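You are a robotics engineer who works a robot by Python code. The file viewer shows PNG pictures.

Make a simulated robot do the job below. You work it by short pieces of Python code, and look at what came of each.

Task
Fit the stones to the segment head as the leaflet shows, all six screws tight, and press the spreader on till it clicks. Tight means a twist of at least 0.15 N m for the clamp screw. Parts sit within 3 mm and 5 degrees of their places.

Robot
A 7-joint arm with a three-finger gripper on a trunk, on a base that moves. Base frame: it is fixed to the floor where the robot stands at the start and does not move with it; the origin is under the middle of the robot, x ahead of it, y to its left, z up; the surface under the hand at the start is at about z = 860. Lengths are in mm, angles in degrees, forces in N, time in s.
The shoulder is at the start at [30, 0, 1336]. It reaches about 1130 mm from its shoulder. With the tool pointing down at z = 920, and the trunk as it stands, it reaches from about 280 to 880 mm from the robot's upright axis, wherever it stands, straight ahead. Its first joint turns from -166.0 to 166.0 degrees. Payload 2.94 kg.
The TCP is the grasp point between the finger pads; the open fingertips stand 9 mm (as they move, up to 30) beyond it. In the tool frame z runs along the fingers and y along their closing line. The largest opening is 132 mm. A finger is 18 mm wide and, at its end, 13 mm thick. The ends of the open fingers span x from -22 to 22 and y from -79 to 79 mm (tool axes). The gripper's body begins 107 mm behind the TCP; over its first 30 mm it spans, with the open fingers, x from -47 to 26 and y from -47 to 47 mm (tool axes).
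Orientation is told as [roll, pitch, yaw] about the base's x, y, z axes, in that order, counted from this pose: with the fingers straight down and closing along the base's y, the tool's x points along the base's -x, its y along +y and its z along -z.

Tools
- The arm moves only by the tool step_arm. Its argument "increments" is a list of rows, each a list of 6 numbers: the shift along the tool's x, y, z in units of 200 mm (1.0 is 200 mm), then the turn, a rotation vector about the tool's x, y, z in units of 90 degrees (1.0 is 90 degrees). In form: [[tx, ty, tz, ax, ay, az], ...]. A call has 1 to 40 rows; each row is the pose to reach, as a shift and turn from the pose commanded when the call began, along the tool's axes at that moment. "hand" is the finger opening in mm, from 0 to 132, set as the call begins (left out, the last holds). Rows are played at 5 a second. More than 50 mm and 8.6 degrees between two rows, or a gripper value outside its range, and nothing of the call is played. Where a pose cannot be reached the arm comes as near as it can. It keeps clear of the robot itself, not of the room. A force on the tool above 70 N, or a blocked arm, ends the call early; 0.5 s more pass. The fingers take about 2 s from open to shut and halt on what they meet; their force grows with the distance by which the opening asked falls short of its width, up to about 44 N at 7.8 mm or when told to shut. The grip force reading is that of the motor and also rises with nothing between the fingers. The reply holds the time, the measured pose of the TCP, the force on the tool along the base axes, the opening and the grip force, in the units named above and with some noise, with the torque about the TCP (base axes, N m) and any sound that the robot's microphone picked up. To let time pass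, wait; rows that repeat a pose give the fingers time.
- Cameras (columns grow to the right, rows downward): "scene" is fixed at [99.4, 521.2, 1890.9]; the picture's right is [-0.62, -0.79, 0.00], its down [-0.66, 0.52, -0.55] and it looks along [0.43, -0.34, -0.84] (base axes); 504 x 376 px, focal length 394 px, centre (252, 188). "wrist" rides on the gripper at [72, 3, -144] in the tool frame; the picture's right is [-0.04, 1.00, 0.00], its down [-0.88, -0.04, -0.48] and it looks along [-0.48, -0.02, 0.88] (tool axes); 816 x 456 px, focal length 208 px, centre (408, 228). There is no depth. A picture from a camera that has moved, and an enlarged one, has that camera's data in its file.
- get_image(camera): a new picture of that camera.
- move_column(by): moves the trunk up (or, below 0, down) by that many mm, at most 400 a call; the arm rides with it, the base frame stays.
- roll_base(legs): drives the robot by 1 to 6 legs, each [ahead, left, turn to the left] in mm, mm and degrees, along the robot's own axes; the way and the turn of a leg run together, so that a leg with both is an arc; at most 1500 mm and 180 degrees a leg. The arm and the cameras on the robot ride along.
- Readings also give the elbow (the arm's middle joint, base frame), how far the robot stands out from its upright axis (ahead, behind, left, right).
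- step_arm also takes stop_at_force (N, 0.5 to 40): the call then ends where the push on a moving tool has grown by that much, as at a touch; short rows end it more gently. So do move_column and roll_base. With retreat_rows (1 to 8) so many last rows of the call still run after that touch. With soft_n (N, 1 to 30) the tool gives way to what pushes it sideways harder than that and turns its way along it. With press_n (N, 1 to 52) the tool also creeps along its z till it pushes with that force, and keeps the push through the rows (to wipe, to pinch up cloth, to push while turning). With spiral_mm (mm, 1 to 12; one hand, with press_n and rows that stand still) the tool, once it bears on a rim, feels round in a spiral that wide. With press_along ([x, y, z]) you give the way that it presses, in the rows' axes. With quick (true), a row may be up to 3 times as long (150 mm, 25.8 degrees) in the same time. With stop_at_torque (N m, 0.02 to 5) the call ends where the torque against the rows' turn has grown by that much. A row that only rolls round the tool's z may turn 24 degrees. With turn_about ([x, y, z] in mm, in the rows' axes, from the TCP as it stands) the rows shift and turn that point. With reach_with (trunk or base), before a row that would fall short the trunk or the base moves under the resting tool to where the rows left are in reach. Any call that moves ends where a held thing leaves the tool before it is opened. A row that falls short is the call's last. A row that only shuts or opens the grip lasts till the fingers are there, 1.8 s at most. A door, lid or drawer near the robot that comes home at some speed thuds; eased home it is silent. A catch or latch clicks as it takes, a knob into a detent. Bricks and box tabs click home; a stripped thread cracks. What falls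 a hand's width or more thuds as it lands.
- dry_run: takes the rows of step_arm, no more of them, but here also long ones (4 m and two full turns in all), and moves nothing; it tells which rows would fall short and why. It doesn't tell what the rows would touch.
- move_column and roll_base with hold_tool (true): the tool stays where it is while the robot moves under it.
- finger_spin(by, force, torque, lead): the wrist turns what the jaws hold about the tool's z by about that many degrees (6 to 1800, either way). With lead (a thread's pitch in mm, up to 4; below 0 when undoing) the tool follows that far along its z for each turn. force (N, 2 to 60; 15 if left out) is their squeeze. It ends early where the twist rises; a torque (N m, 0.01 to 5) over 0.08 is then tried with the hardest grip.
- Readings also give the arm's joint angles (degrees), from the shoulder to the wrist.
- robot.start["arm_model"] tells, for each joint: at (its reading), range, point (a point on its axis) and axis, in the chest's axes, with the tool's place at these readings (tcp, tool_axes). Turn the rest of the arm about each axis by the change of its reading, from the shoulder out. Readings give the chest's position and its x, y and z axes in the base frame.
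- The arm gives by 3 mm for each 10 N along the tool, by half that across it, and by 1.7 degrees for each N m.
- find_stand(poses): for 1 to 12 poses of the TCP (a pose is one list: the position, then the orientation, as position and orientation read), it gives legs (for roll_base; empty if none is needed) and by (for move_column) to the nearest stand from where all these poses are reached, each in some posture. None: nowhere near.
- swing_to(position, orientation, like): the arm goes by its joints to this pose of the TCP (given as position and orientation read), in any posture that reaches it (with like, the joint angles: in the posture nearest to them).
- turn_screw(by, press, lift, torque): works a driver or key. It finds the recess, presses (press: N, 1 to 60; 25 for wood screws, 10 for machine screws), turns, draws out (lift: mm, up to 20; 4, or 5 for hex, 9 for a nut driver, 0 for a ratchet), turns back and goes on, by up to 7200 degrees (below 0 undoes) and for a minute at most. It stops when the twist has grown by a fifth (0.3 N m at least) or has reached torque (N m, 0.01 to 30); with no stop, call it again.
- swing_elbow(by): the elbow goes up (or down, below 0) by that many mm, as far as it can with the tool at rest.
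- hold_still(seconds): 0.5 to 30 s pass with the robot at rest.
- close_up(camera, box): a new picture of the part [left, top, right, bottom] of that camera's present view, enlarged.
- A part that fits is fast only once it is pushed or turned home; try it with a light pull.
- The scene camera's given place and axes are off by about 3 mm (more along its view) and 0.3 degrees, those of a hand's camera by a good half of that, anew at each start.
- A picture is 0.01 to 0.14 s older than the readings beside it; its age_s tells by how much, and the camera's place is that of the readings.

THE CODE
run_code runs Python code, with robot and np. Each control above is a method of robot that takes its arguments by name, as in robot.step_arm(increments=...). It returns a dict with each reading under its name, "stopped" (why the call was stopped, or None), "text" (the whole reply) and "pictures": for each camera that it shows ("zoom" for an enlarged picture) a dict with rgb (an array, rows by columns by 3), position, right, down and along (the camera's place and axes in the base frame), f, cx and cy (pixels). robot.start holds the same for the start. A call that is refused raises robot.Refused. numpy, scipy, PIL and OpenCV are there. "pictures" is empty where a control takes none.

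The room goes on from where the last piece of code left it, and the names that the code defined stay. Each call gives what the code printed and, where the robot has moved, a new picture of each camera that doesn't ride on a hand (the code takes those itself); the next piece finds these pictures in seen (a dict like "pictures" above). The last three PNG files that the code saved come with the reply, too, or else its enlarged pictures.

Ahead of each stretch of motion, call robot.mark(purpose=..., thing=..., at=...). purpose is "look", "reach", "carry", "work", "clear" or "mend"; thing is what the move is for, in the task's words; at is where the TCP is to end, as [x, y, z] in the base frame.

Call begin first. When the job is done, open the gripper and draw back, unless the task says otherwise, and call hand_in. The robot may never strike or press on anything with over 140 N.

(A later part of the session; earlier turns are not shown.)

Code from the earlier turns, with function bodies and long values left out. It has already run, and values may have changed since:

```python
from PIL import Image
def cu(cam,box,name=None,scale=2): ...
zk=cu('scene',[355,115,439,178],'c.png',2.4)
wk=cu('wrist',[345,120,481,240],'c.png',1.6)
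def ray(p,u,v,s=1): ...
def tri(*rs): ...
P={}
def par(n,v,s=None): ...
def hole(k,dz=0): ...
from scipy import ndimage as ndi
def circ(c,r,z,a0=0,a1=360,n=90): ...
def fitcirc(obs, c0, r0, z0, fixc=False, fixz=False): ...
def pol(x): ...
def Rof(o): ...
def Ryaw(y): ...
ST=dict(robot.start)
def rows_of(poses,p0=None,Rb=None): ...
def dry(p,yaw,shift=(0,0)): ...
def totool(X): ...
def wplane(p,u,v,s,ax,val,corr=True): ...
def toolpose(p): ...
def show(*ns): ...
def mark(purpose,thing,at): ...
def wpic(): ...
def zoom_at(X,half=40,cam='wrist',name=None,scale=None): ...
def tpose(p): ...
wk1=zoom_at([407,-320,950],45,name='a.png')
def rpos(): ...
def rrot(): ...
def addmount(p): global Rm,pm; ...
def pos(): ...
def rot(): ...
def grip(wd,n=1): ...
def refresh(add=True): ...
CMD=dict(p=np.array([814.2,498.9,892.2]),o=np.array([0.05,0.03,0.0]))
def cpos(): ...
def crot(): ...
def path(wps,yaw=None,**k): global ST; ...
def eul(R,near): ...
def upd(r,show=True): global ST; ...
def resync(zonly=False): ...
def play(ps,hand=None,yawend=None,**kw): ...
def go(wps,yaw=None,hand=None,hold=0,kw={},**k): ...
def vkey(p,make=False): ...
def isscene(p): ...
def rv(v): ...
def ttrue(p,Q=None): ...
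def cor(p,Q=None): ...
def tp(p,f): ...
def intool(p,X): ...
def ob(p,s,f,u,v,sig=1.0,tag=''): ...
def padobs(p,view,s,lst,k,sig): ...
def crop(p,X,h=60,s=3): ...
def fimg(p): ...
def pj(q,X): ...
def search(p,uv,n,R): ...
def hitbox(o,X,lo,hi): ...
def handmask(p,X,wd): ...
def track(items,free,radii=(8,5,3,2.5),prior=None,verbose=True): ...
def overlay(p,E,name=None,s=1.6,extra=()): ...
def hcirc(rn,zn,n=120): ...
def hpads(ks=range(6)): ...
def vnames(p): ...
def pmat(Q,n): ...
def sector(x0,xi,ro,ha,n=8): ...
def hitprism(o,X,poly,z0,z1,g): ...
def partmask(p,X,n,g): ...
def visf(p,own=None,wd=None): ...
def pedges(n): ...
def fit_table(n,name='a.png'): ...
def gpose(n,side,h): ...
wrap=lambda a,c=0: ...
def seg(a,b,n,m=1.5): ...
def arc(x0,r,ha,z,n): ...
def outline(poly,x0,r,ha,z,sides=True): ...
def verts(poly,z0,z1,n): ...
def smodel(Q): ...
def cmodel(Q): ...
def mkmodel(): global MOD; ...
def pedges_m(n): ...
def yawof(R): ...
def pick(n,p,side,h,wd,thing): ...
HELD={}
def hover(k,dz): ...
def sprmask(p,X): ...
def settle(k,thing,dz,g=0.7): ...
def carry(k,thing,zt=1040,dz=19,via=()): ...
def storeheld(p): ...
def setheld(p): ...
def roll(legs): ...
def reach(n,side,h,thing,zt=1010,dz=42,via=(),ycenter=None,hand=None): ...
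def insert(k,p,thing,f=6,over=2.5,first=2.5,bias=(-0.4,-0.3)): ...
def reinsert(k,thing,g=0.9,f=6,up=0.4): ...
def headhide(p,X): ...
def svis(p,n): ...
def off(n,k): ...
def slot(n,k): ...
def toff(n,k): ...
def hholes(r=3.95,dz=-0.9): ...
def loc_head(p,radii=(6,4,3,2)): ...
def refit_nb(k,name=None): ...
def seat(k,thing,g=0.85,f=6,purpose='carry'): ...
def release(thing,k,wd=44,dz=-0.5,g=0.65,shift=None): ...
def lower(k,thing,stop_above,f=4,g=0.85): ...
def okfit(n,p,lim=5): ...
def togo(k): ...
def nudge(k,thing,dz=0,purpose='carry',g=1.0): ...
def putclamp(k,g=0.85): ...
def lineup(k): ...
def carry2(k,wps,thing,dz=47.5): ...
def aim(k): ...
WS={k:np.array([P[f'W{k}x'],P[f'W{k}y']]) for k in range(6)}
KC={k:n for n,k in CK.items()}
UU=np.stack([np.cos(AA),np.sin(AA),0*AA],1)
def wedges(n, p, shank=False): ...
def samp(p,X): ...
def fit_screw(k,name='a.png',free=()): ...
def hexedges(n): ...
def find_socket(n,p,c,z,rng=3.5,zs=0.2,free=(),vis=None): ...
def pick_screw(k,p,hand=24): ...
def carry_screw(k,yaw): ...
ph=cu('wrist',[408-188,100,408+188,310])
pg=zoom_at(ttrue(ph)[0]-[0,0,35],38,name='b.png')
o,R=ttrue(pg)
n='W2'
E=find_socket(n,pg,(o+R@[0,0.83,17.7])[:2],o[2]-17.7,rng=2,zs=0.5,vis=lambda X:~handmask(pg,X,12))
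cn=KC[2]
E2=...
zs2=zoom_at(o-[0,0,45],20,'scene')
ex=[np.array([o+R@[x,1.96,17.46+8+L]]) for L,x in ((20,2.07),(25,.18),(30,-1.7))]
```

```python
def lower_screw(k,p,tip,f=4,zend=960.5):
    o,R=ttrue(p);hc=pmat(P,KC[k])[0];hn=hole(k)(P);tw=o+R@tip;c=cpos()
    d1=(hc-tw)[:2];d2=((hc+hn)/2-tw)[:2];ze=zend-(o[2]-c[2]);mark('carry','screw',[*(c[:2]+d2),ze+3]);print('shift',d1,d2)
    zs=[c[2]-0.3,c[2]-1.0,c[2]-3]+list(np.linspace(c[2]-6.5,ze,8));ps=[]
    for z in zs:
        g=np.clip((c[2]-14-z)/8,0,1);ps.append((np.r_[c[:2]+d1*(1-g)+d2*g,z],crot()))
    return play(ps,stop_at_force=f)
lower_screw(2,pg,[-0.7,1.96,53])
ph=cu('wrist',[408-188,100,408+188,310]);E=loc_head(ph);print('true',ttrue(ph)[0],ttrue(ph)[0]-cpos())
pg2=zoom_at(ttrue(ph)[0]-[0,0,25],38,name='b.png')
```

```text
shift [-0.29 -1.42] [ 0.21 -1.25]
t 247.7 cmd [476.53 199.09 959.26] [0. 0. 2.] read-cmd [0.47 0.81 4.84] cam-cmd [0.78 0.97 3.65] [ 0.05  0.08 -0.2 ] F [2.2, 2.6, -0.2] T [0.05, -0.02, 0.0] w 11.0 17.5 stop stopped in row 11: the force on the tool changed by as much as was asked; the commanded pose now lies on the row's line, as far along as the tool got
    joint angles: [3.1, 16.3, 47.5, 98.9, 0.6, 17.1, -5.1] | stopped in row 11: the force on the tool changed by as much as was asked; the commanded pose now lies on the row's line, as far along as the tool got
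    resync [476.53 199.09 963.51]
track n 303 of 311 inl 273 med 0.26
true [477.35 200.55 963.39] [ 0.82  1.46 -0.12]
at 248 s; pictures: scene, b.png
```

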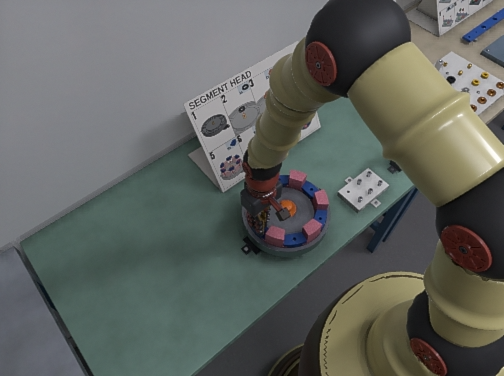

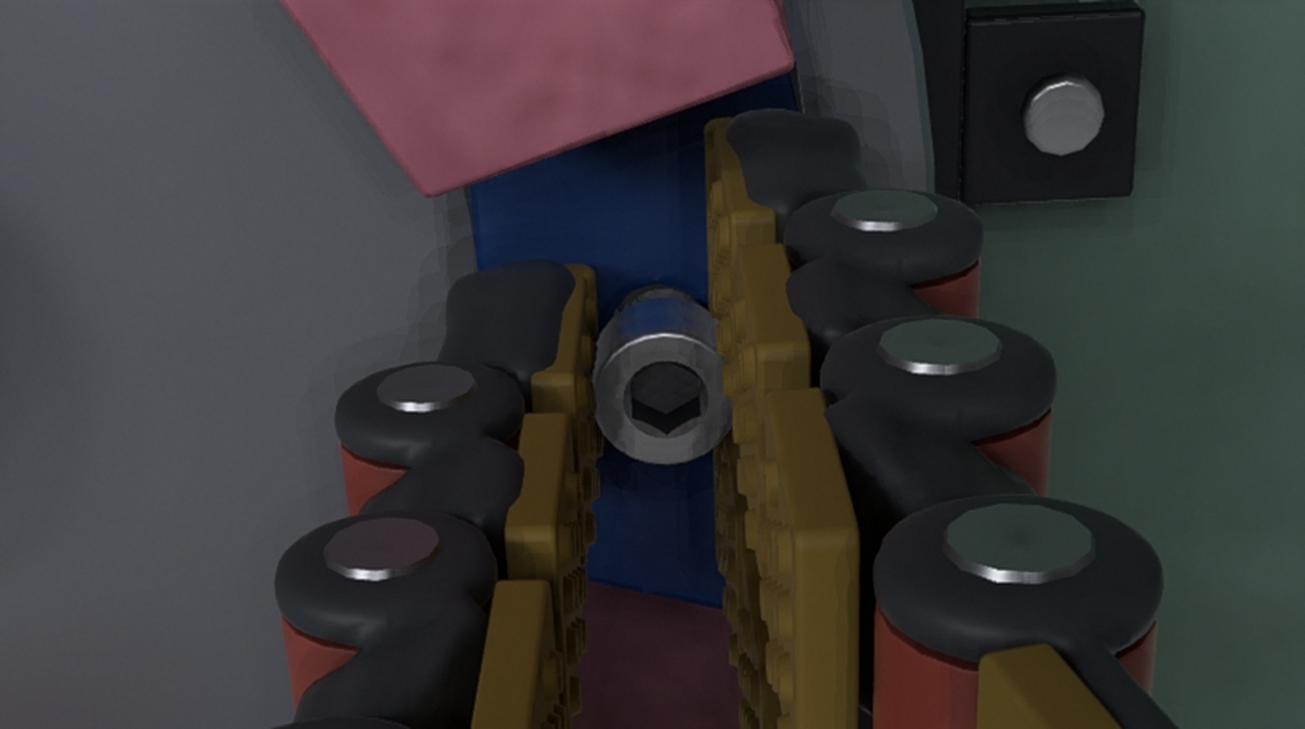

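```python
def release_screw():
    mark('clear','screw',cpos()+[0,0,45]);go([cpos()+[0,0,0.5]],hand=24,hold=3,ease=1);HELD.clear()
def reach_screw(k,yaw):
    c=cpos();g=np.r_[WS[k],940]-Ryaw(yaw)@[0,0.83,0];mark('reach','screw',g)
    go([[c[0],c[1],1010],[g[0],g[1],1005],g],yaw=yaw,rnd=28,hold=2,turn=(0.14,0.92));return fit_screw(k)
release_screw();pw=reach_screw(5,32)
zq=zoom_at(hole(2,30)(P),20,'scene');E=find_socket('V2',zq,hole(2)(P),945.5,rng=2,zs=0.01);print(pmat(P,'V2')[0],hole(2)(P))
overlay(zq,E,'b.png',1.6);
```

```text
t 249.1 cmd [476.53 199.09 964.01] [0. 0. 2.] read-cmd [-0.03 -0.19  0.19] cam-cmd [ 0.2  -0.36  0.67] [-0.02  0.03 -0.17] F [-0.4, 0.3, -0.5] T [-0.02, 0.02, 0.02] w 24.3 0.1 stop None
    mean force: [-0.33, 0.37, -0.04] | joint angles: [3.2, 16.1, 47.5, 99.1, 0.3, 17.2, -5.0]
t 252.6 cmd [ 385.92 -104.62  940.  ] [ 0.  0. 32.] read-cmd [-1.42 -0.28  0.8 ] cam-cmd [-0.28  0.51  0.88] [0.02 0.02 0.06] F [1.3, 0.2, -0.1] T [-0.03, 0.01, 0.0] w 24.3 0.1 stop None
    mean force: [0.39, -0.22, -0.06] | joint angles: [42.8, 22.1, 46.5, 93.0, 0.0, 18.1, -74.4]
track n 35 of 36 inl 35 med 0.14
W5 [ 386.93 -103.65  899.83] 0.0 in tool [-1.35 -0.31 41.05]
track n 26 of 36 inl 18 med 0.33
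[478.15 200.79 945.5 ] [477.34 201.56 912.  ]
at 253 s; pictures: scene, a.png, b.png
```

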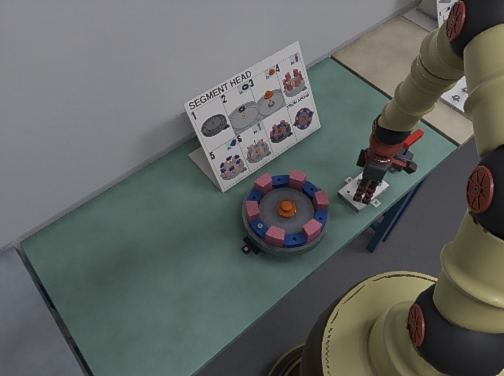

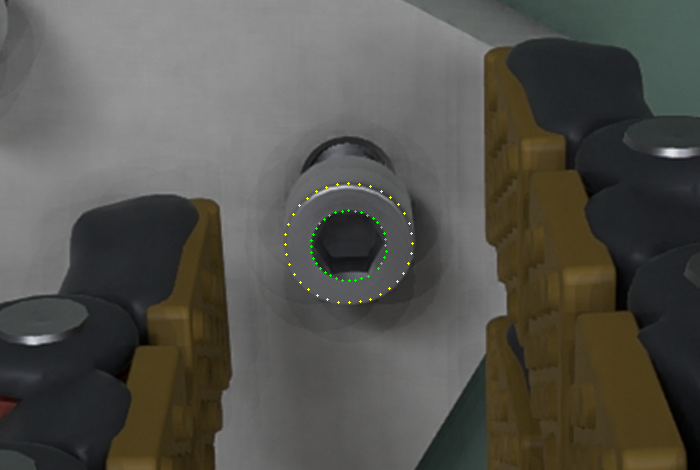

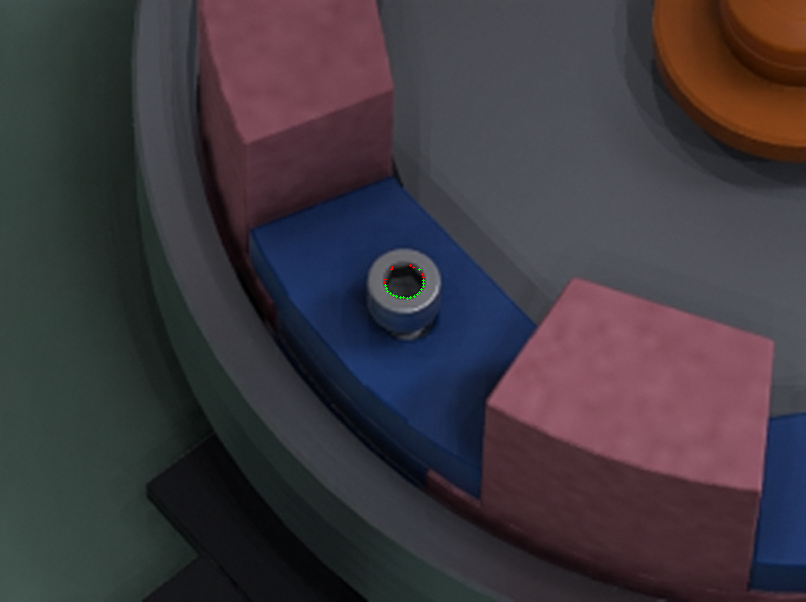

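```python
P['m_wL']=28.5;P['m_ws']=3.9
def meas_screw(k,name='a.png'):
    n=HELD['n'];ph=cu('wrist',[408-188,100,408+188,310]);loc_head(ph);o,R=ttrue(ph)
    p=zoom_at(o-[0,0,35],38);hm=lambda X:~handmask(p,X,12)
    E=find_socket(n,p,(o+R@[0,0.83,18.3])[:2],o[2]-18.3,rng=2,zs=0.6,vis=hm);hd=pmat(P,n)[0]
    # the tip: a grey disc's near half against the blue clamp
    rgb=np.asarray(p['rgb'],float);gre=ndi.gaussian_filter((rgb[...,0]+3)/(rgb[...,2]+3),0.8);q=cor(p);v=(q['position']-hd)*[1,1,0];v/=np.linalg.norm(v);U=UU[UU@v>0.05]
    g=np.arange(-3,3.01,0.1);G=np.array([hd+[a,b,-8-P['m_wL']+0.7] for a in g for b in g])
    def sm(X,im): uv=pj(q,X.reshape(-1,3))-0.5;return ndi.map_coordinates(im,[uv[:,1],uv[:,0]],order=1).reshape(X.shape[:-1])
    ok=(U@R[:,1]<0.75);U=U[ok];lum=fimg(p).mean(2)/100
    sc=sum(np.clip(sm(G[:,None]+U*3.55,im)-sm(G[:,None]+U*4.2,im),-.4,.4).mean(1) for im in (gre,lum));tip=G[sc.argmax()]
    cn=KC[k];uvt=pj(q,np.array([tip,hd,(tip+hd)/2]))
    vis=lambda X:visf(p,cn)(X)&(np.linalg.norm(pj(q,X)[:,None]-uvt[None],axis=2)>[27,46,30]).all(1)
    E2=track([(p,pedges(cn),vis)],[cn+'x',cn+'y',cn+'a'],radii=(4,3,2),prior={cn+j:(P[cn+j],0.4) for j in 'xya'},verbose=False)
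    print('true-cmd',o-cpos(),'head',intool(p,hd),'tip',intool(p,tip),'hole',intool(p,pmat(P,cn)[0]+[0,0,20.4]),off(cn,k))
    Image.fromarray(overlay(p,E+E2,None,1.6,[tip+U*3.9])[100:600,380:940]).save(name);return p,intool(p,tip)
pick_screw(5,pw,None);assert 10<ST['gripper_width']<12.5
carry_screw(3,62);pg,tip=meas_screw(3)
```

```text
shift [  1.74  -0.25 -22.55]
t 254.0 cmd [ 387.66 -104.87  917.45] [ 0.  0. 32.] read-cmd [-0.96  0.47  1.15] cam-cmd [-1.44 -0.    0.96] [0.02 0.08 0.06] F [-0.7, 0.1, 0.8] T [-0.02, -0.01, 0.0] w 24.3 0.0 stop None
    joint angles: [42.7, 24.9, 47.2, 91.2, 0.1, 16.6, -74.3]
t 255.5 cmd [ 387.66 -104.87  917.45] [ 0.  0. 32.] read-cmd [ 0.24 -0.53  0.85] cam-cmd [ 0.03 -1.    1.92] [ 0.28  0.09 -0.14] F [0.7, 0.2, 0.3] T [0.03, 0.01, 0.01] w 11.1 20.8 stop None
    mean force: [0.14, -0.12, 0.23] | joint angles: [42.7, 25.0, 47.1, 91.0, 0.0, 17.0, -74.3]
t 259.5 cmd [395.77 149.74 995.5 ] [ 0.  0. 62.] read-cmd [-0.87 -1.54  1.2 ] cam-cmd [-0.   -0.86  1.76] [ 0.21 -0.13 -0.2 ] F [-0.3, 1.0, 0.1] T [-0.01, 0.03, -0.02] w 11.1 20.4 stop None
    mean force: [-0.16, 0.16, -0.45] | joint angles: [11.7, 5.4, 49.6, 110.8, 0.8, 14.3, -74.0]
track n 416 of 419 inl 383 med 0.23
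track n 36 of 36 inl 26 med 0.25
true-cmd [-0.77 -0.59  1.4 ] head [-0.17  1.19 18.31] tip [-0.24  0.75 54.11] hole [-0.54  0.06 62.4 ] C6 k3 radial -0.14 tang 0.29 z 0.21 yaw 0.12
at 260 s; pictures: scene, a.png
```

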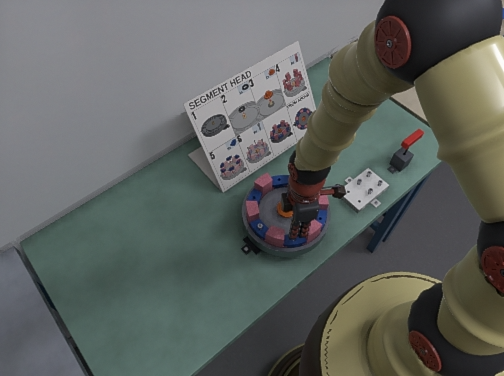

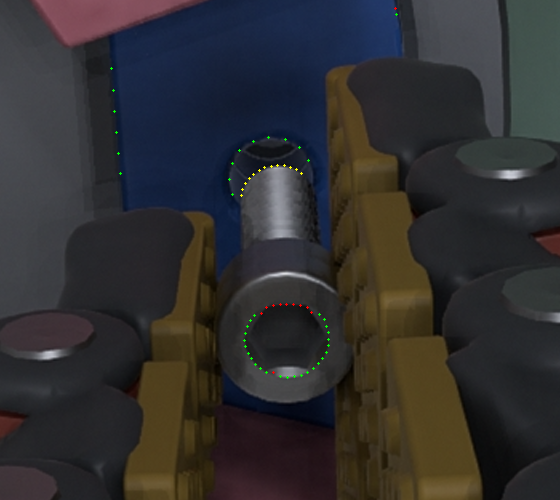

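```python
def put_screw(k,p,tip):
    lower_screw(k,p,tip);ph=cu('wrist',[408-188,100,408+188,310]);loc_head(ph);z=ttrue(ph)[0][2];print('true z',z.round(2))
    return z<968.5
if put_screw(3,pg,tip):
    release_screw();pw=reach_screw(4,92)
else: zoom_at(pos()-[0,0,25],38,name='b.png')
```

```text
shift [ 0.73 -0.02] [0.74 0.14]
t 262.3 cmd [396.5  149.87 959.1 ] [ 0.  0. 62.] read-cmd [-0.2   0.13  6.5 ] cam-cmd [-1.13  0.78  5.84] [-0.1   0.06 -0.22] F [1.4, 0.6, -1.6] T [0.03, 0.02, -0.03] w 11.6 21.1 stop stopped in row 11: the force on the tool changed by as much as was asked; the commanded pose now lies on the row's line, as far along as the tool got
    joint angles: [11.2, 9.0, 51.9, 108.4, -0.5, 10.4, -72.3] | stopped in row 11: the force on the tool changed by as much as was asked; the commanded pose now lies on the row's line, as far along as the tool got
    resync [396.5  149.87 965.27]
track n 338 of 339 inl 315 med 0.25
true z 965.34
t 263.6 cmd [396.5  149.87 965.77] [ 0.  0. 62.] read-cmd [-0.4   0.53  0.23] cam-cmd [-1.47  1.01  0.06] [-0.13  0.15 -0.13] F [-0.3, 0.8, 0.1] T [0.05, 0.01, 0.01] w 23.6 0.3 stop None
    mean force: [0.0, 0.09, -0.13] | joint angles: [11.1, 8.9, 51.8, 108.4, -0.6, 10.6, -72.0]
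t 267.3 cmd [ 387.95 -148.88  940.  ] [ 0.  0. 92.] read-cmd [-0.05  0.18  0.7 ] cam-cmd [-2.04  1.94  0.06] [-0.07 -0.19 -0.18] F [0.1, 0.2, 0.3] T [0.01, 0.02, -0.01] w 23.6 0.1 stop None
    mean force: [0.01, -0.11, 0.12] | joint angles: [46.4, 25.3, 44.7, 88.6, 0.8, 21.3, -138.6]
track n 24 of 36 inl 10 med 0.9
W4 [ 386.65 -147.45  899.81] 0.0 in tool [ 0.68 -0.67 40.25]
at 267 s; pictures: scene, a.png
```

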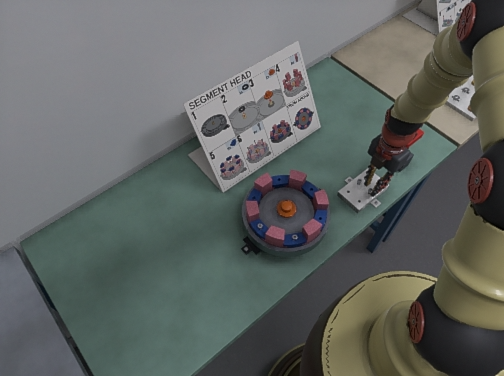

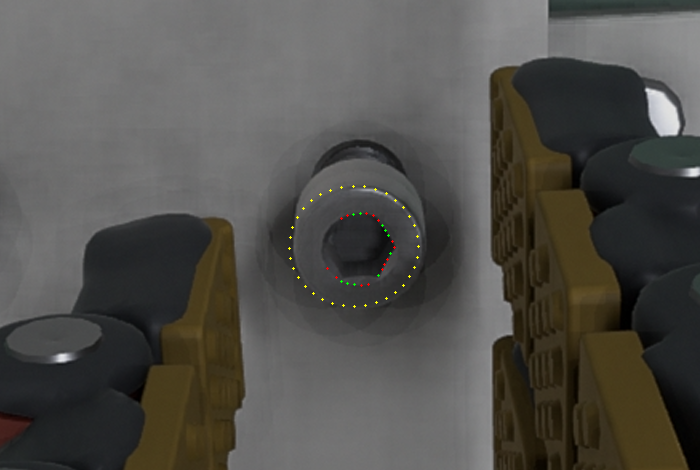

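```python
d=ttrue(pw)[1]@[-0.2,0.5,0];P['W4x']+=d[0];P['W4y']+=d[1]
pick_screw(4,pw,None);assert 10<ST['gripper_width']<12.5
carry_screw(4,122);pg,tip=meas_screw(4)
```

```text
shift [  1.04  -0.37 -21.75]
t 269.0 cmd [ 388.99 -149.25  918.25] [ 0.  0. 92.] read-cmd [ 0.71 -0.15  0.75] cam-cmd [-1.15  0.24  0.43] [-0.09 -0.28 -0.08] F [0.2, -0.2, 0.7] T [-0.02, 0.02, -0.01] w 23.6 0.1 stop None
    joint angles: [46.4, 27.8, 45.2, 86.9, 0.9, 19.9, -138.6]
t 270.3 cmd [ 388.99 -149.25  918.25] [ 0.  0. 92.] read-cmd [ 0.21 -0.15  1.15] cam-cmd [-1.35 -1.74  1.14] [ 0.08 -0.38 -0.17] F [-0.1, 0.0, 0.6] T [-0.01, -0.01, 0.04] w 11.3 21.0 stop None
    mean force: [0.13, -0.14, 0.08] | joint angles: [46.4, 27.8, 45.2, 86.9, 0.8, 20.2, -138.6]
t 273.9 cmd [398.62  53.47 995.5 ] [  0.   0. 122.] read-cmd [-1.82  0.93 -0.4 ] cam-cmd [-1.9   0.57 -0.33] [-0.13  0.04 -0.14] F [-0.3, 0.3, 0.2] T [0.0, 0.02, -0.02] w 11.3 20.7 stop None
    mean force: [0.25, -0.31, -0.64] | joint angles: [24.9, 8.0, 48.7, 106.7, 0.5, 16.3, -147.0]
track n 409 of 410 inl 380 med 0.24
track n 28 of 32 inl 12 med 1.08
true-cmd [-2.15  1.14  0.25] head [ 0.64  1.77 18.39] tip [-0.42  0.42 54.2 ] hole [ 2.41 -0.36 61.25] C4 k4 radial 0.31 tang 0.41 z 0.20 yaw -0.77
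at 274 s; pictures: scene, a.png
```

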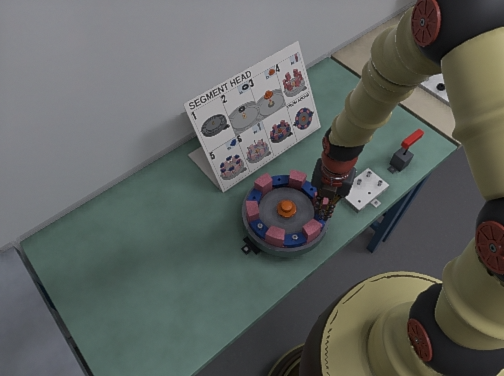

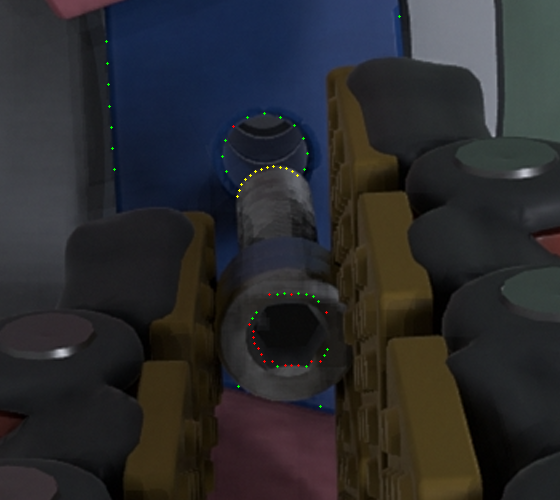

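```python
if put_screw(4,pg,tip):
    release_screw();pw=reach_screw(1,32)
else: zoom_at(pos()-[0,0,25],38,name='b.png')
```

```text
shift [ 2.18 -1.99] [ 2.2  -1.74]
t 276.7 cmd [400.82  51.73 960.25] [  0.   0. 122.] read-cmd [-1.52  1.47  5.25] cam-cmd [-2.21  2.23  4.82] [-0.05  0.04 -0.01] F [-0.4, 0.4, -1.6] T [-0.05, 0.07, -0.02] w 11.3 20.9 stop stopped in row 11: the force on the tool changed by as much as was asked; the commanded pose now lies on the row's line, as far along as the tool got
    joint angles: [24.7, 11.7, 50.3, 104.1, 0.4, 13.5, -146.7] | stopped in row 11: the force on the tool changed by as much as was asked; the commanded pose now lies on the row's line, as far along as the tool got
    resync [398.95  53.58 965.29]
track n 335 of 337 inl 319 med 0.22
true z 965.69
t 277.5 cmd [398.95  53.58 965.79] [  0.    0.  121.9] read-cmd [ 0.95 -1.78  0.61] cam-cmd [-0.5  -1.21  0.9 ] [-0.01  0.02  0.06] F [0.4, 0.1, 0.0] T [-0.03, -0.02, -0.01] w 23.7 0.0 stop None
    mean force: [0.03, -0.11, 0.01] | joint angles: [24.8, 11.7, 50.2, 104.1, 0.4, 13.8, -146.8]
t 281.2 cmd [ 431.46 -148.21  940.  ] [ 0.  0. 32.] read-cmd [ 1.54 -1.29 -0.7 ] cam-cmd [ 0.93 -0.7   0.05] [ 0.13 -0.12  0.09] F [0.5, -0.4, -0.3] T [0.03, -0.03, -0.01] w 23.7 0.0 stop None
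    mean force: [0.0, -0.13, -0.45] | joint angles: [43.0, 28.6, 42.5, 84.3, 0.4, 24.4, -75.1]
track n 33 of 36 inl 33 med 0.16
W1 [ 431.56 -146.85  899.82] 0.0 in tool [-0.31  2.1  40.24]
at 281 s; pictures: scene, a.png
```

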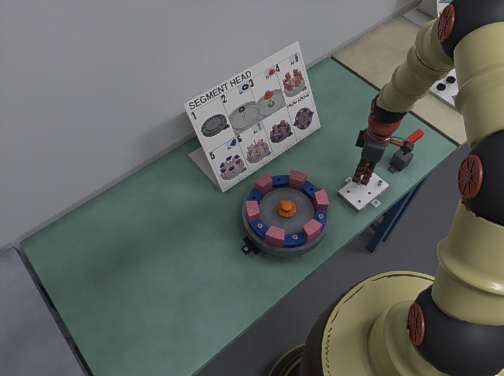

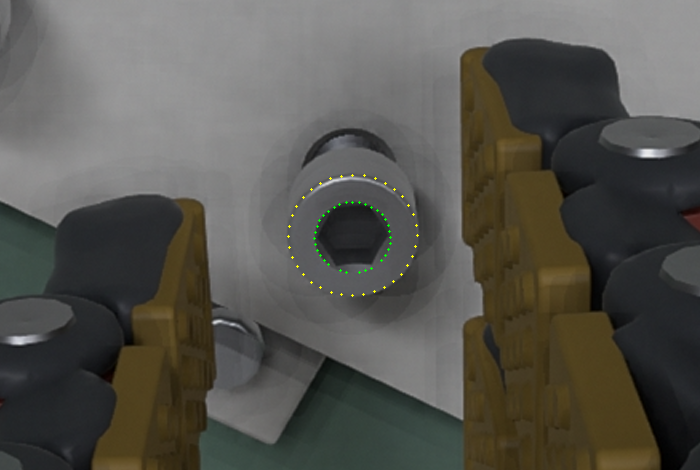

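```python
def resync(zonly=False):
    m=(pos()+rpos())/2
    if zonly: CMD['p'][2]=m[2]
    else: CMD['p']=(m+np.r_[CMD['p'][:2],m[2]])/2 if np.linalg.norm((m-CMD['p'])[:2])<4 else m
pick_screw(1,pw,None);assert 10<ST['gripper_width']<12.5
carry_screw(1,-58);pg,tip=meas_screw(1)
```

```text
shift [ -0.4    1.3  -21.73]
t 282.7 cmd [ 431.06 -146.91  918.27] [ 0.  0. 32.] read-cmd [ 2.04 -2.09  0.93] cam-cmd [ 1.34 -1.55  0.59] [ 0.05 -0.04  0.13] F [-0.1, 1.1, 0.1] T [0.03, -0.04, -0.01] w 23.7 0.1 stop None
    joint angles: [42.9, 30.8, 43.1, 83.0, 0.4, 22.8, -75.1]
t 284.2 cmd [ 431.06 -146.91  918.27] [ 0.  0. 32.] read-cmd [ 2.44 -2.29  1.13] cam-cmd [ 1.13 -2.21  0.04] [0.24 0.   0.13] F [-0.7, 1.1, -0.1] T [0.0, 0.0, 0.01] w 11.2 20.0 stop None
    mean force: [0.07, -0.04, 0.21] | joint angles: [42.9, 30.9, 43.0, 82.9, 0.4, 23.1, -75.1]
t 289.4 cmd [561.84 155.73 995.5 ] [  0.   0. -58.] read-cmd [ 1.06 -2.23 -0.3 ] cam-cmd [ 0.62 -3.48  0.56] [-0.09 -0.11 -0.02] F [-0.1, -0.5, -0.8] T [-0.01, 0.0, -0.04] w 11.2 19.6 stop None
    mean force: [0.46, 0.14, -0.11] | joint angles: [7.5, 21.8, 41.2, 89.0, 0.0, 27.7, 50.8]
track n 410 of 414 inl 365 med 0.34
track n 34 of 36 inl 28 med 0.19
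true-cmd [ 0.05 -1.87  0.35] head [-0.02  1.28 18.38] tip [-0.16  0.95 54.18] hole [ 1.72  1.57 61.34] C5 k1 radial -0.37 tang 0.28 z 0.20 yaw 0.15
at 289 s; pictures: scene, a.png
```

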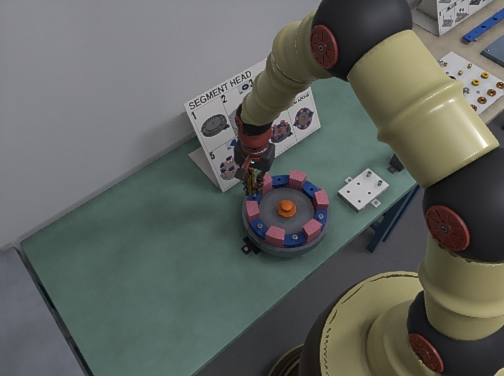

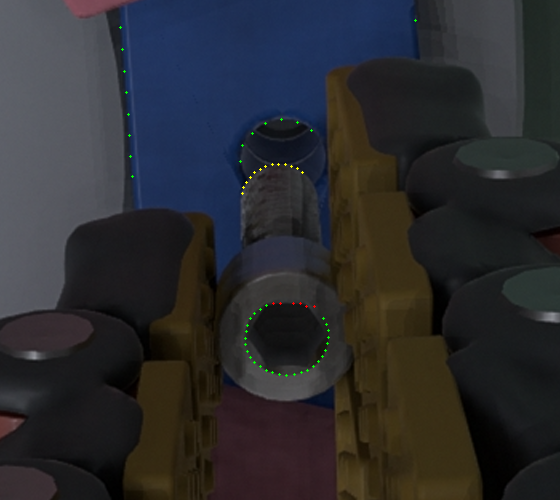

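```python
if put_screw(1,pg,tip):
    release_screw();CMD['p'][:2]+=[0.6,-1.4];pw=reach_screw(0,-88)
else: zoom_at(pos()-[0,0,25],38,name='b.png')
```

```text
shift [-0.45  1.9 ] [-0.22  1.88]
t 292.2 cmd [561.62 157.61 960.15] [  0.   0. -58.] read-cmd [ 1.38 -3.61  5.15] cam-cmd [-0.52 -4.14  6.02] [-0.01 -0.05  0.08] F [0.4, -0.6, -0.9] T [0.03, -0.02, -0.01] w 11.2 20.2 stop stopped in row 11: the force on the tool changed by as much as was asked; the commanded pose now lies on the row's line, as far along as the tool got
    joint angles: [7.4, 24.6, 42.4, 87.5, 0.1, 25.1, 50.9] | stopped in row 11: the force on the tool changed by as much as was asked; the commanded pose now lies on the row's line, as far along as the tool got
    resync [561.84 155.67 965.73]
track n 334 of 337 inl 285 med 0.29
true z 965.95
t 293.9 cmd [561.84 155.67 966.23] [  0.   0. -58.] read-cmd [1.56 0.93 0.67] cam-cmd [ 0.55 -0.4  -0.64] [-0.01 -0.06 -0.03] F [-0.9, 0.1, 0.6] T [0.02, 0.01, 0.0] w 23.8 0.1 stop None
    mean force: [-0.37, -0.06, 0.06] | joint angles: [7.2, 24.7, 42.3, 87.4, 0.0, 25.2, 51.0]
t 297.8 cmd [ 431.78 -192.6   940.  ] [  0.   0. -88.] read-cmd [ 0.62  3.5  -0.6 ] cam-cmd [ 0.49  1.75 -1.84] [0.02 0.21 0.15] F [-0.8, 0.4, 0.0] T [-0.01, 0.01, 0.0] w 23.8 0.2 stop None
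    mean force: [0.06, 0.08, -0.06] | joint angles: [46.0, 31.8, 40.4, 80.5, 0.5, 27.1, 41.7]
track n 36 of 36 inl 36 med 0.11
W0 [ 433.45 -192.74  899.8 ] 0.0 in tool [-2.06  1.1  38.36]
at 298 s; pictures: scene, a.png
```

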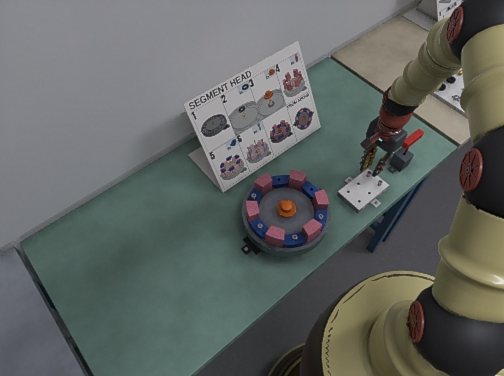

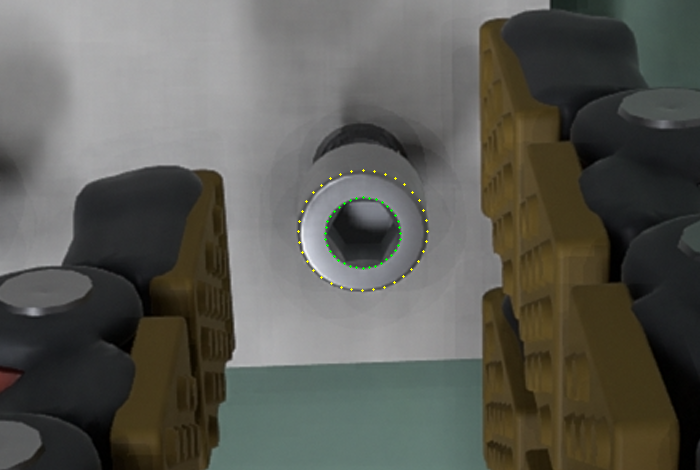

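```python
pick_screw(0,pw,None);assert 10<ST['gripper_width']<12.5
CMD['p'][:2]+=[0.3,1.2]
carry_screw(0,-118);pg,tip=meas_screw(0)
```

```text
shift [  0.35  -1.98 -19.87]
t 299.0 cmd [ 432.13 -194.58  920.13] [  0.   0. -88.] read-cmd [ 1.17  2.58 -1.63] cam-cmd [ 1.48  0.01 -0.46] [0.12 0.27 0.22] F [0.4, 0.1, -0.3] T [0.01, -0.01, 0.0] w 23.8 0.0 stop None
    joint angles: [46.1, 34.3, 40.6, 78.9, 0.5, 26.1, 41.6]
t 300.4 cmd [ 432.13 -194.58  920.13] [  0.   0. -88.] read-cmd [ 1.17  2.08 -1.23] cam-cmd [ 0.44 -0.   -0.6 ] [-0.05  0.3   0.13] F [0.1, -0.2, -0.8] T [-0.01, 0.0, -0.01] w 11.2 21.2 stop None
    mean force: [-0.14, 0.24, -0.02] | joint angles: [46.1, 34.4, 40.5, 78.8, 0.5, 26.3, 41.6]
t 304.5 cmd [565.94  59.5  995.5 ] [   0.    0. -118.] read-cmd [-0.54 -0.5   0.5 ] cam-cmd [-1.09 -1.11 -0.72] [-0.11 -0.04  0.12] F [-0.1, -0.5, -0.4] T [0.02, 0.0, 0.01] w 11.2 20.8 stop None
    mean force: [0.0, -0.06, -0.19] | joint angles: [17.1, 24.5, 39.7, 85.9, 0.1, 29.8, 101.0]
track n 404 of 411 inl 368 med 0.32
track n 36 of 36 inl 36 med 0.13
true-cmd [-1.35  0.11 -0.78] head [ 0.16  1.35 18.49] tip [-0.37  0.66 54.29] hole [ 0.62  1.96 60.21] C2 k0 radial 0.17 tang 0.30 z 0.20 yaw -0.40
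at 305 s; pictures: scene, a.png
```

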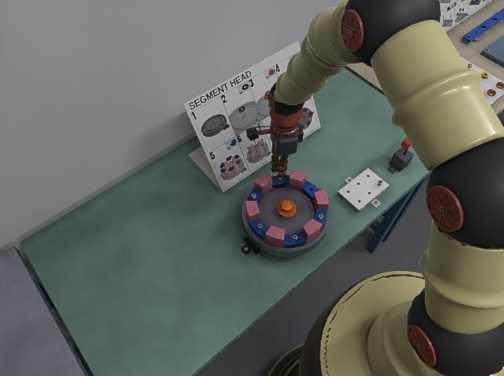

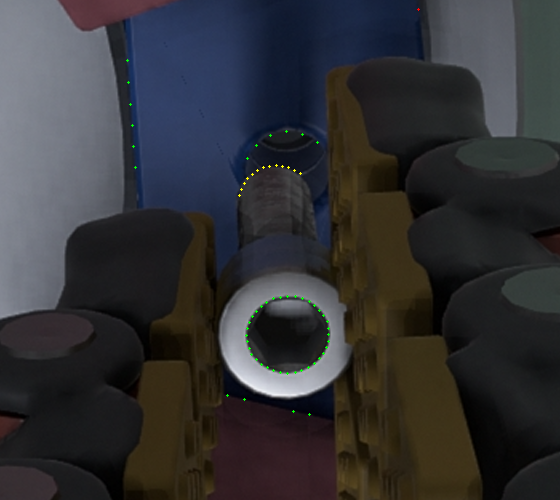

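```python
if put_screw(0,pg,tip):
    release_screw();pw=reach_screw(3,-148)
else: zoom_at(pos()-[0,0,25],38,name='b.png')
```

```text
shift [1.6  0.25] [1.46 0.16]
t 307.4 cmd [567.4   59.66 961.28] [   0.    0. -118.] read-cmd [-1.    0.34  4.92] cam-cmd [-1.47 -0.81  4.35] [-0.09 -0.15  0.08] F [-1.1, -0.8, -0.3] T [-0.02, -0.01, 0.0] w 11.2 21.2 stop stopped in row 11: the force on the tool changed by as much as was asked; the commanded pose now lies on the row's line, as far along as the tool got
    joint angles: [17.1, 27.4, 40.6, 84.3, -0.1, 27.6, 101.3] | stopped in row 11: the force on the tool changed by as much as was asked; the commanded pose now lies on the row's line, as far along as the tool got
    resync [567.4   59.66 965.91]
track n 336 of 341 inl 293 med 0.28
true z 965.9
t 308.7 cmd [567.4   59.66 966.41] [   0.    0. -118.] read-cmd [ 0.    0.64 -0.31] cam-cmd [-0.55 -0.4   0.12] [-0.15 -0.08  0.14] F [-0.3, 0.4, 0.0] T [0.05, 0.01, -0.05] w 23.5 0.1 stop None
    mean force: [-0.19, -0.16, 0.04] | joint angles: [17.0, 27.6, 40.4, 84.0, 0.0, 27.8, 101.3]
t 312.2 cmd [ 388.26 -193.31  940.  ] [   0.    0. -148.] read-cmd [ 1.44 -0.49 -1.7 ] cam-cmd [-0.01 -0.67 -0.83] [0.02 0.12 0.41] F [-0.2, 0.4, 0.5] T [0.01, -0.01, 0.01] w 23.5 0.0 stop None
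    mean force: [0.08, -0.09, -0.38] | joint angles: [49.5, 29.1, 42.2, 84.3, 0.5, 24.2, 98.0]
track n 36 of 36 inl 36 med 0.12
W3 [ 388.27 -194.87  899.82] 0.0 in tool [-0.53  0.74 39.35]
at 312 s; pictures: scene, a.png
```

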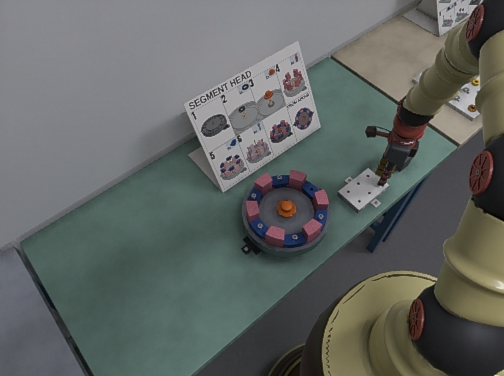

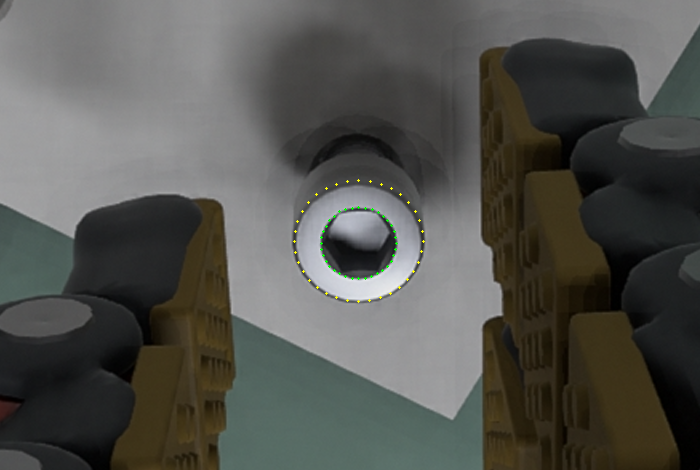

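```python
pick_screw(3,pw,None);assert 10<ST['gripper_width']<12.5
carry_screw(5,-178);pg,tip=meas_screw(5)
```

```text
shift [ -0.46  -0.19 -20.85]
t 313.5 cmd [ 387.8  -193.5   919.15] [   0.    0. -148.] read-cmd [ 0.1  -1.3  -0.35] cam-cmd [-0.61 -1.43 -0.69] [-0.04  0.12  0.4 ] F [-0.3, -0.2, -0.2] T [0.01, 0.03, 0.02] w 23.5 0.1 stop None
    joint angles: [49.6, 31.2, 42.7, 83.0, 0.5, 22.9, 97.9]
t 315.0 cmd [ 387.8  -193.5   919.15] [   0.    0. -148.] read-cmd [ 0.2  -0.8   0.15] cam-cmd [-0.41 -0.75 -0.36] [-0.2   0.04  0.08] F [-0.1, -0.8, 0.6] T [0.01, -0.01, -0.02] w 11.7 18.1 stop None
    mean force: [0.27, 0.13, -0.01] | joint angles: [49.5, 31.2, 42.6, 83.0, 0.5, 23.1, 98.3]
t 318.5 cmd [483.01   8.51 995.5 ] [   0.    0. -178.] read-cmd [0.59 2.69 0.  ] cam-cmd [-2.04  1.37  1.15] [-0.17 -0.1   0.3 ] F [0.1, 0.1, -1.2] T [0.0, -0.03, -0.03] w 11.7 18.9 stop None
    mean force: [-0.02, 0.1, -0.81] | joint angles: [25.3, 17.9, 43.1, 94.3, 0.5, 24.5, 152.4]
track n 411 of 416 inl 362 med 0.26
track n 36 of 36 inl 36 med 0.25
true-cmd [-1.33  3.3   0.07] head [-0.52  0.87 18.54] tip [-0.94  1.81 54.34] hole [ 1.53  4.13 61.06] C1 k5 radial -0.23 tang -0.56 z 0.20 yaw 0.32
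at 318 s; pictures: scene, a.png
```

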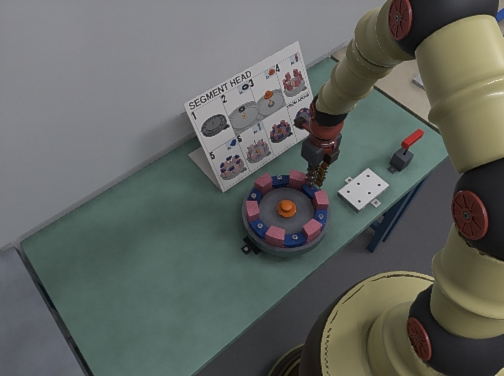

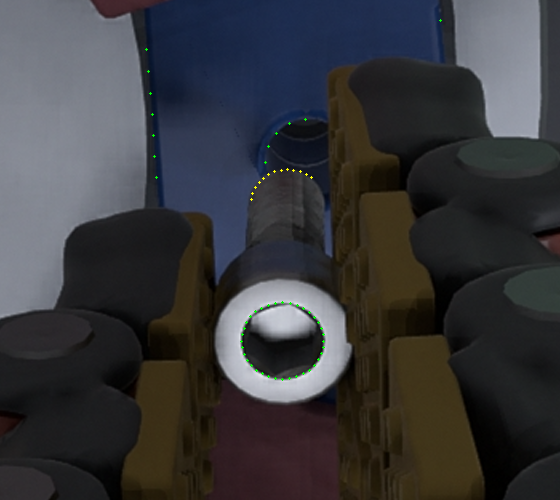

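```python
ok=put_screw(5,pg,tip);print(ok)
def t3(*a): return tri(*[ray(cor(p),u,v,s) for p,s,u,v in a])
print('hole',t3((zk,2.4,706,560),(wk1,1.6,803,352)))
print('holder c1',t3((zk,2.4,723,673),(wk,1.6,688,99),(wk1,1.6,864,232)))
print('holder c2',t3((zk,2.4,850,571),(wk,1.6,523,113),(wk1,1.6,652,249)))
print('holder c3',t3((zk,2.4,562,551),(wk1,1.6,948,451)))
print('top c +y,-x',t3((zk,2.4,765,425),(wk,1.6,775,197),(wk1,1.6,650,368)))
print('top c +y,+x',t3((zk,2.4,693,370),(wk,1.6,777,286),(wk1,1.6,703,488)))
print('top c -y,-x',t3((zk,2.4,994,250),(wk,1.6,408,222),(wk1,1.6,204,402)))
print('top c -y,+x',t3((zk,2.4,920,197),(wk,1.6,422,312),(wk1,1.6,272,519)))
print('bot c +y,-x',t3((zk,2.4,733,490),(wk1,1.6,740,342)))
print('bot c +y,+x',t3((zk,2.4,659,434),(wk1,1.6,789,456)))
zoom_at(pos()-[0,0,25],38,name='b.png');
```

```text
shift [ 2.56 -2.21] [ 2.85 -2.32]
t 320.2 cmd [485.85   6.19 960.43] [   0.    0. -178.] read-cmd [ 0.15  0.61 26.27] cam-cmd [-1.77  0.62 27.51] [-0.24 -0.01  0.26] F [-0.8, 0.5, 0.5] T [0.0, 0.04, 0.01] w 11.7 18.5 stop stopped in row 6: the force on the tool changed by as much as was asked; the commanded pose now lies on the row's line, as far along as the tool got
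    joint angles: [25.6, 19.2, 43.2, 93.2, 0.5, 24.2, 152.1] | stopped in row 6: the force on the tool changed by as much as was asked; the commanded pose now lies on the row's line, as far along as the tool got
    resync [485.85   6.19 987.32]
track n 391 of 398 inl 342 med 0.27
true z 987.84
False
hole (array([ 409.79, -317.56,  916.47]), [0.15, 0.15])
holder c1 (array([ 387.58, -297.41,  915.14]), [0.24, 0.36, 0.19])
holder c2 (array([ 388.85, -340.54,  915.56]), [0.14, 0.19, 0.12])
holder c3 (array([ 431.42, -296.67,  914.2 ]), [0.09, 0.09])
top c +y,-x (array([ 399.51, -283.57,  997.71]), [0.16, 0.32, 0.3])
top c +y,+x (array([ 418.01, -282.96,  998.09]), [0.29, 0.13, 0.39])
top c -y,-x (array([ 401.85, -360.53,  994.76]), [0.15, 0.05, 0.15])
top c -y,+x (array([ 420.8 , -359.82,  994.94]), [0.19, 0.07, 0.25])
bot c +y,-x (array([ 398.45, -281.59,  979.36]), [0.12, 0.12])
bot c +y,+x (array([ 417.64, -281.29,  979.09]), [0.16, 0.16])
at 320 s; pictures: scene, b.png
```

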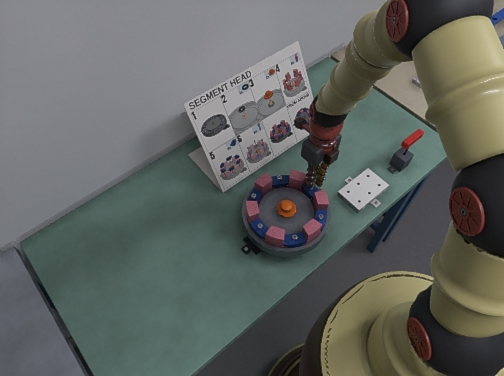

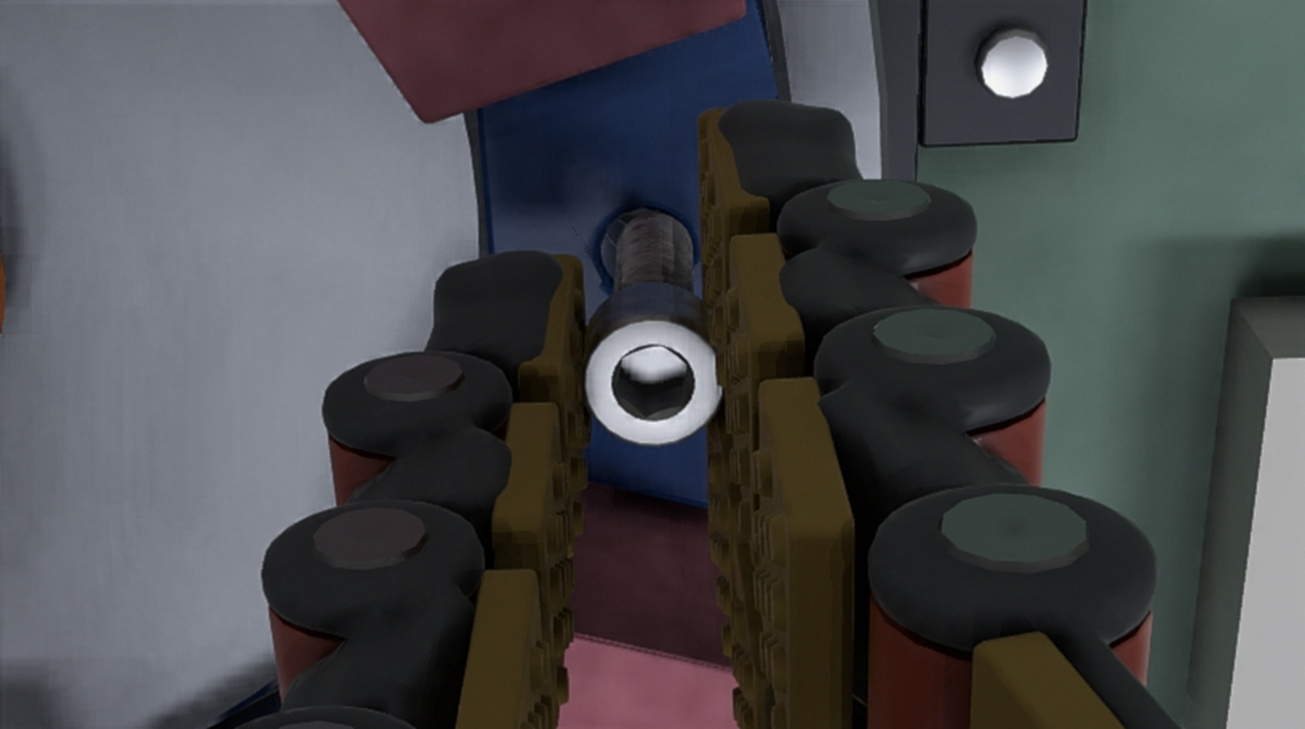

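```python
P['m_wL']=27.3
pg,tip=meas_screw(5)
```

```text
track n 391 of 398 inl 342 med 0.26
track n 36 of 36 inl 36 med 0.17
true-cmd [-0.78  1.48  0.51] head [-0.46  0.9  18.46] tip [-0.03  0.1  53.06] hole [-1.28 -0.44 53.33] C1 k5 radial -0.57 tang -0.12 z 0.20 yaw 0.30
at 320 s; pictures: a.png
```

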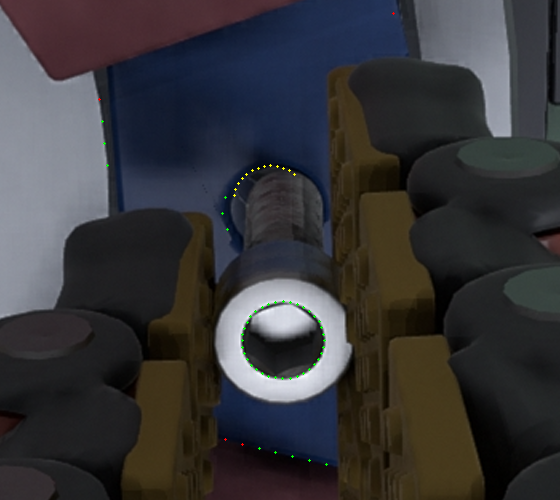

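```python
c=cpos();d=crot()@[-0.3,-1.2,0];mark('mend','screw',c+d-[0,0,22])
ps=[(c+d+[0,0,0.3],crot())]*2+[(c+d-[0,0,z],crot()) for z in (2,5,9,13,17,20,23,26)]
play(ps,stop_at_force=4)
ph=cu('wrist',[408-188,100,408+188,310]);loc_head(ph);print('true z',ttrue(ph)[0][2]);zoom_at(pos()-[0,0,25],38,name='b.png',scale=1.0);
```

```text
t 322.8 cmd [485.51   7.38 961.32] [   0.    0. -178.] read-cmd [-0.31 -0.08  4.38] cam-cmd [-1.58 -1.2   3.01] [-0.16 -0.08  0.29] F [-1.4, 0.3, -0.4] T [-0.01, 0.0, 0.03] w 11.2 18.4 stop stopped in row 10: the force on the tool changed by as much as was asked; the commanded pose now lies on the row's line, as far along as the tool got
    joint angles: [25.5, 21.5, 44.1, 92.1, 0.6, 22.2, 152.0] | stopped in row 10: the force on the tool changed by as much as was asked; the commanded pose now lies on the row's line, as far along as the tool got
    resync [485.51   7.38 965.01]
track n 339 of 343 inl 294 med 0.24
true z 965.4951507426808
at 323 s; pictures: scene, b.png
```

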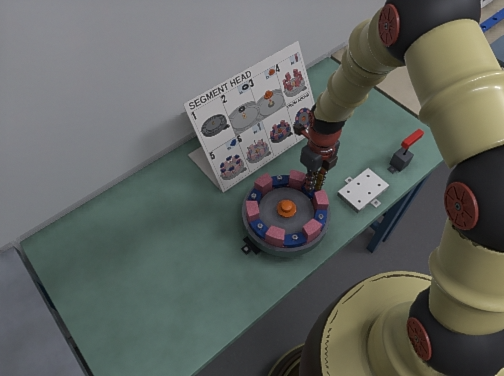

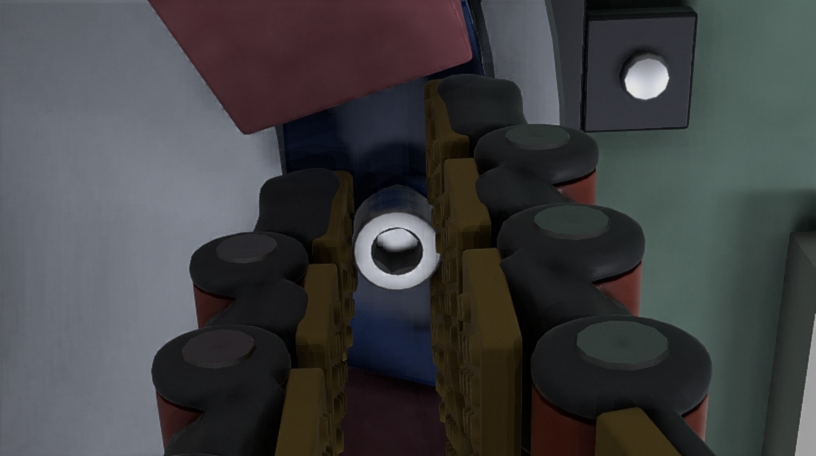

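```python
for n,v in dict(Kx=410.0,Ky=-321.7,Kz=997.0,Ka=91.9,Krx=0,Kry=-2.0).items(): par(n,v)
for n,v in dict(m_kl=40,m_kw=10,m_kh=20,m_kr=2.5,m_ks=3.25).items(): par(n,v,1.5)
def kedges(p,shaft=(22,80)):
    t,R=pmat(P,'K');c=R.T@(cor(p)['position']-t);I=np.eye(3);sel=[]
    def dims(Q): r=Q['m_kr'];return np.array([Q['m_kl']-r,Q['m_kw']-r,Q['m_kh']/2-r]),np.array([0,0,-Q['m_kh']/2]),r
    h,m,r=dims(P)
    for ax in range(3):
        i,j=[a for a in range(3) if a!=ax]
        for si in (-1,1):
            for sj in (-1,1):
                fi=si*(c-m)[i]>h[i];fj=sj*(c-m)[j]>h[j]
                if fi!=fj: sel.append((ax,i,j,si,sj))
    def f(Q):
        h,m,r=dims(Q);X=[];T=[]
        for ax,i,j,si,sj in sel:
            s=np.linspace(-0.9,0.9,24 if ax==0 else 6);out=I[i]*si+I[j]*sj;A=m+I[i]*si*h[i]+I[j]*sj*h[j]+s[:,None]*h[ax]*I[ax]
            n=np.cross(I[ax],A-c);n/=np.linalg.norm(n,axis=1)[:,None];n*=np.sign(n@out)[:,None];X.append(A+r*n);T.append(np.tile(I[ax],(len(s),1)))
        n=np.cross(I[2],c);n/=np.linalg.norm(n);z=-np.linspace(*shaft,20)
        for sg in (-1,1): X.append(z[:,None]*I[2]+sg*Q['m_ks']*n);T.append(np.tile(I[2],(20,1)))
        t,R=pmat(Q,'K');return np.vstack(X)@R.T+t,np.vstack(T)@R.T
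    def vis(X):
        t,R=pmat(P,'K');Y=(X-t)@R;sh=Y[:,2]<-P['m_kh']-1
        return ~(sh&hitbox(R.T@(cor(p)['position']-t),Y,[-41,-11,-21],[41,11,1]))
    return f,vis
zk2=zoom_at([410,-320,955],31,'scene');wk2=zoom_at([410,-320,960],55)
ps=[zk,wk,wk1,zk2]
E=track([(p,*kedges(p)) for p in ps],['Kx','Ky','Kz','Ka','Krx','Kry','m_kl','m_kw','m_kh','m_kr','m_ks'],radii=(5,3,2.5,2));show('K','m_k')
Image.fromarray(np.vstack([overlay(wk1,E,None,1)[80:400],overlay(wk2,E,None,1,[kedges(wk2)[0](P)[0]])])).save('a.png');overlay(zk2,E,'b.png',1.8);
```

```text
track n 330 of 336 inl 309 med 0.2
{'Kx': (409.91, 0.05), 'Ky': (-321.66, 0.1), 'Kz': (997.8, 0.22), 'Ka': (92.01, 0.07), 'Krx': (-0.03, 0.12), 'Kry': (-1.15, 0.3), 'm_kl': (39.88, 0.11), 'm_kw': (10.84, 0.06), 'm_kh': (23.09, 0.36), 'm_kr': (3.67, 0.36), 'm_ks': (3.01, 0.08)}
at 323 s; pictures: a.png, b.png
```

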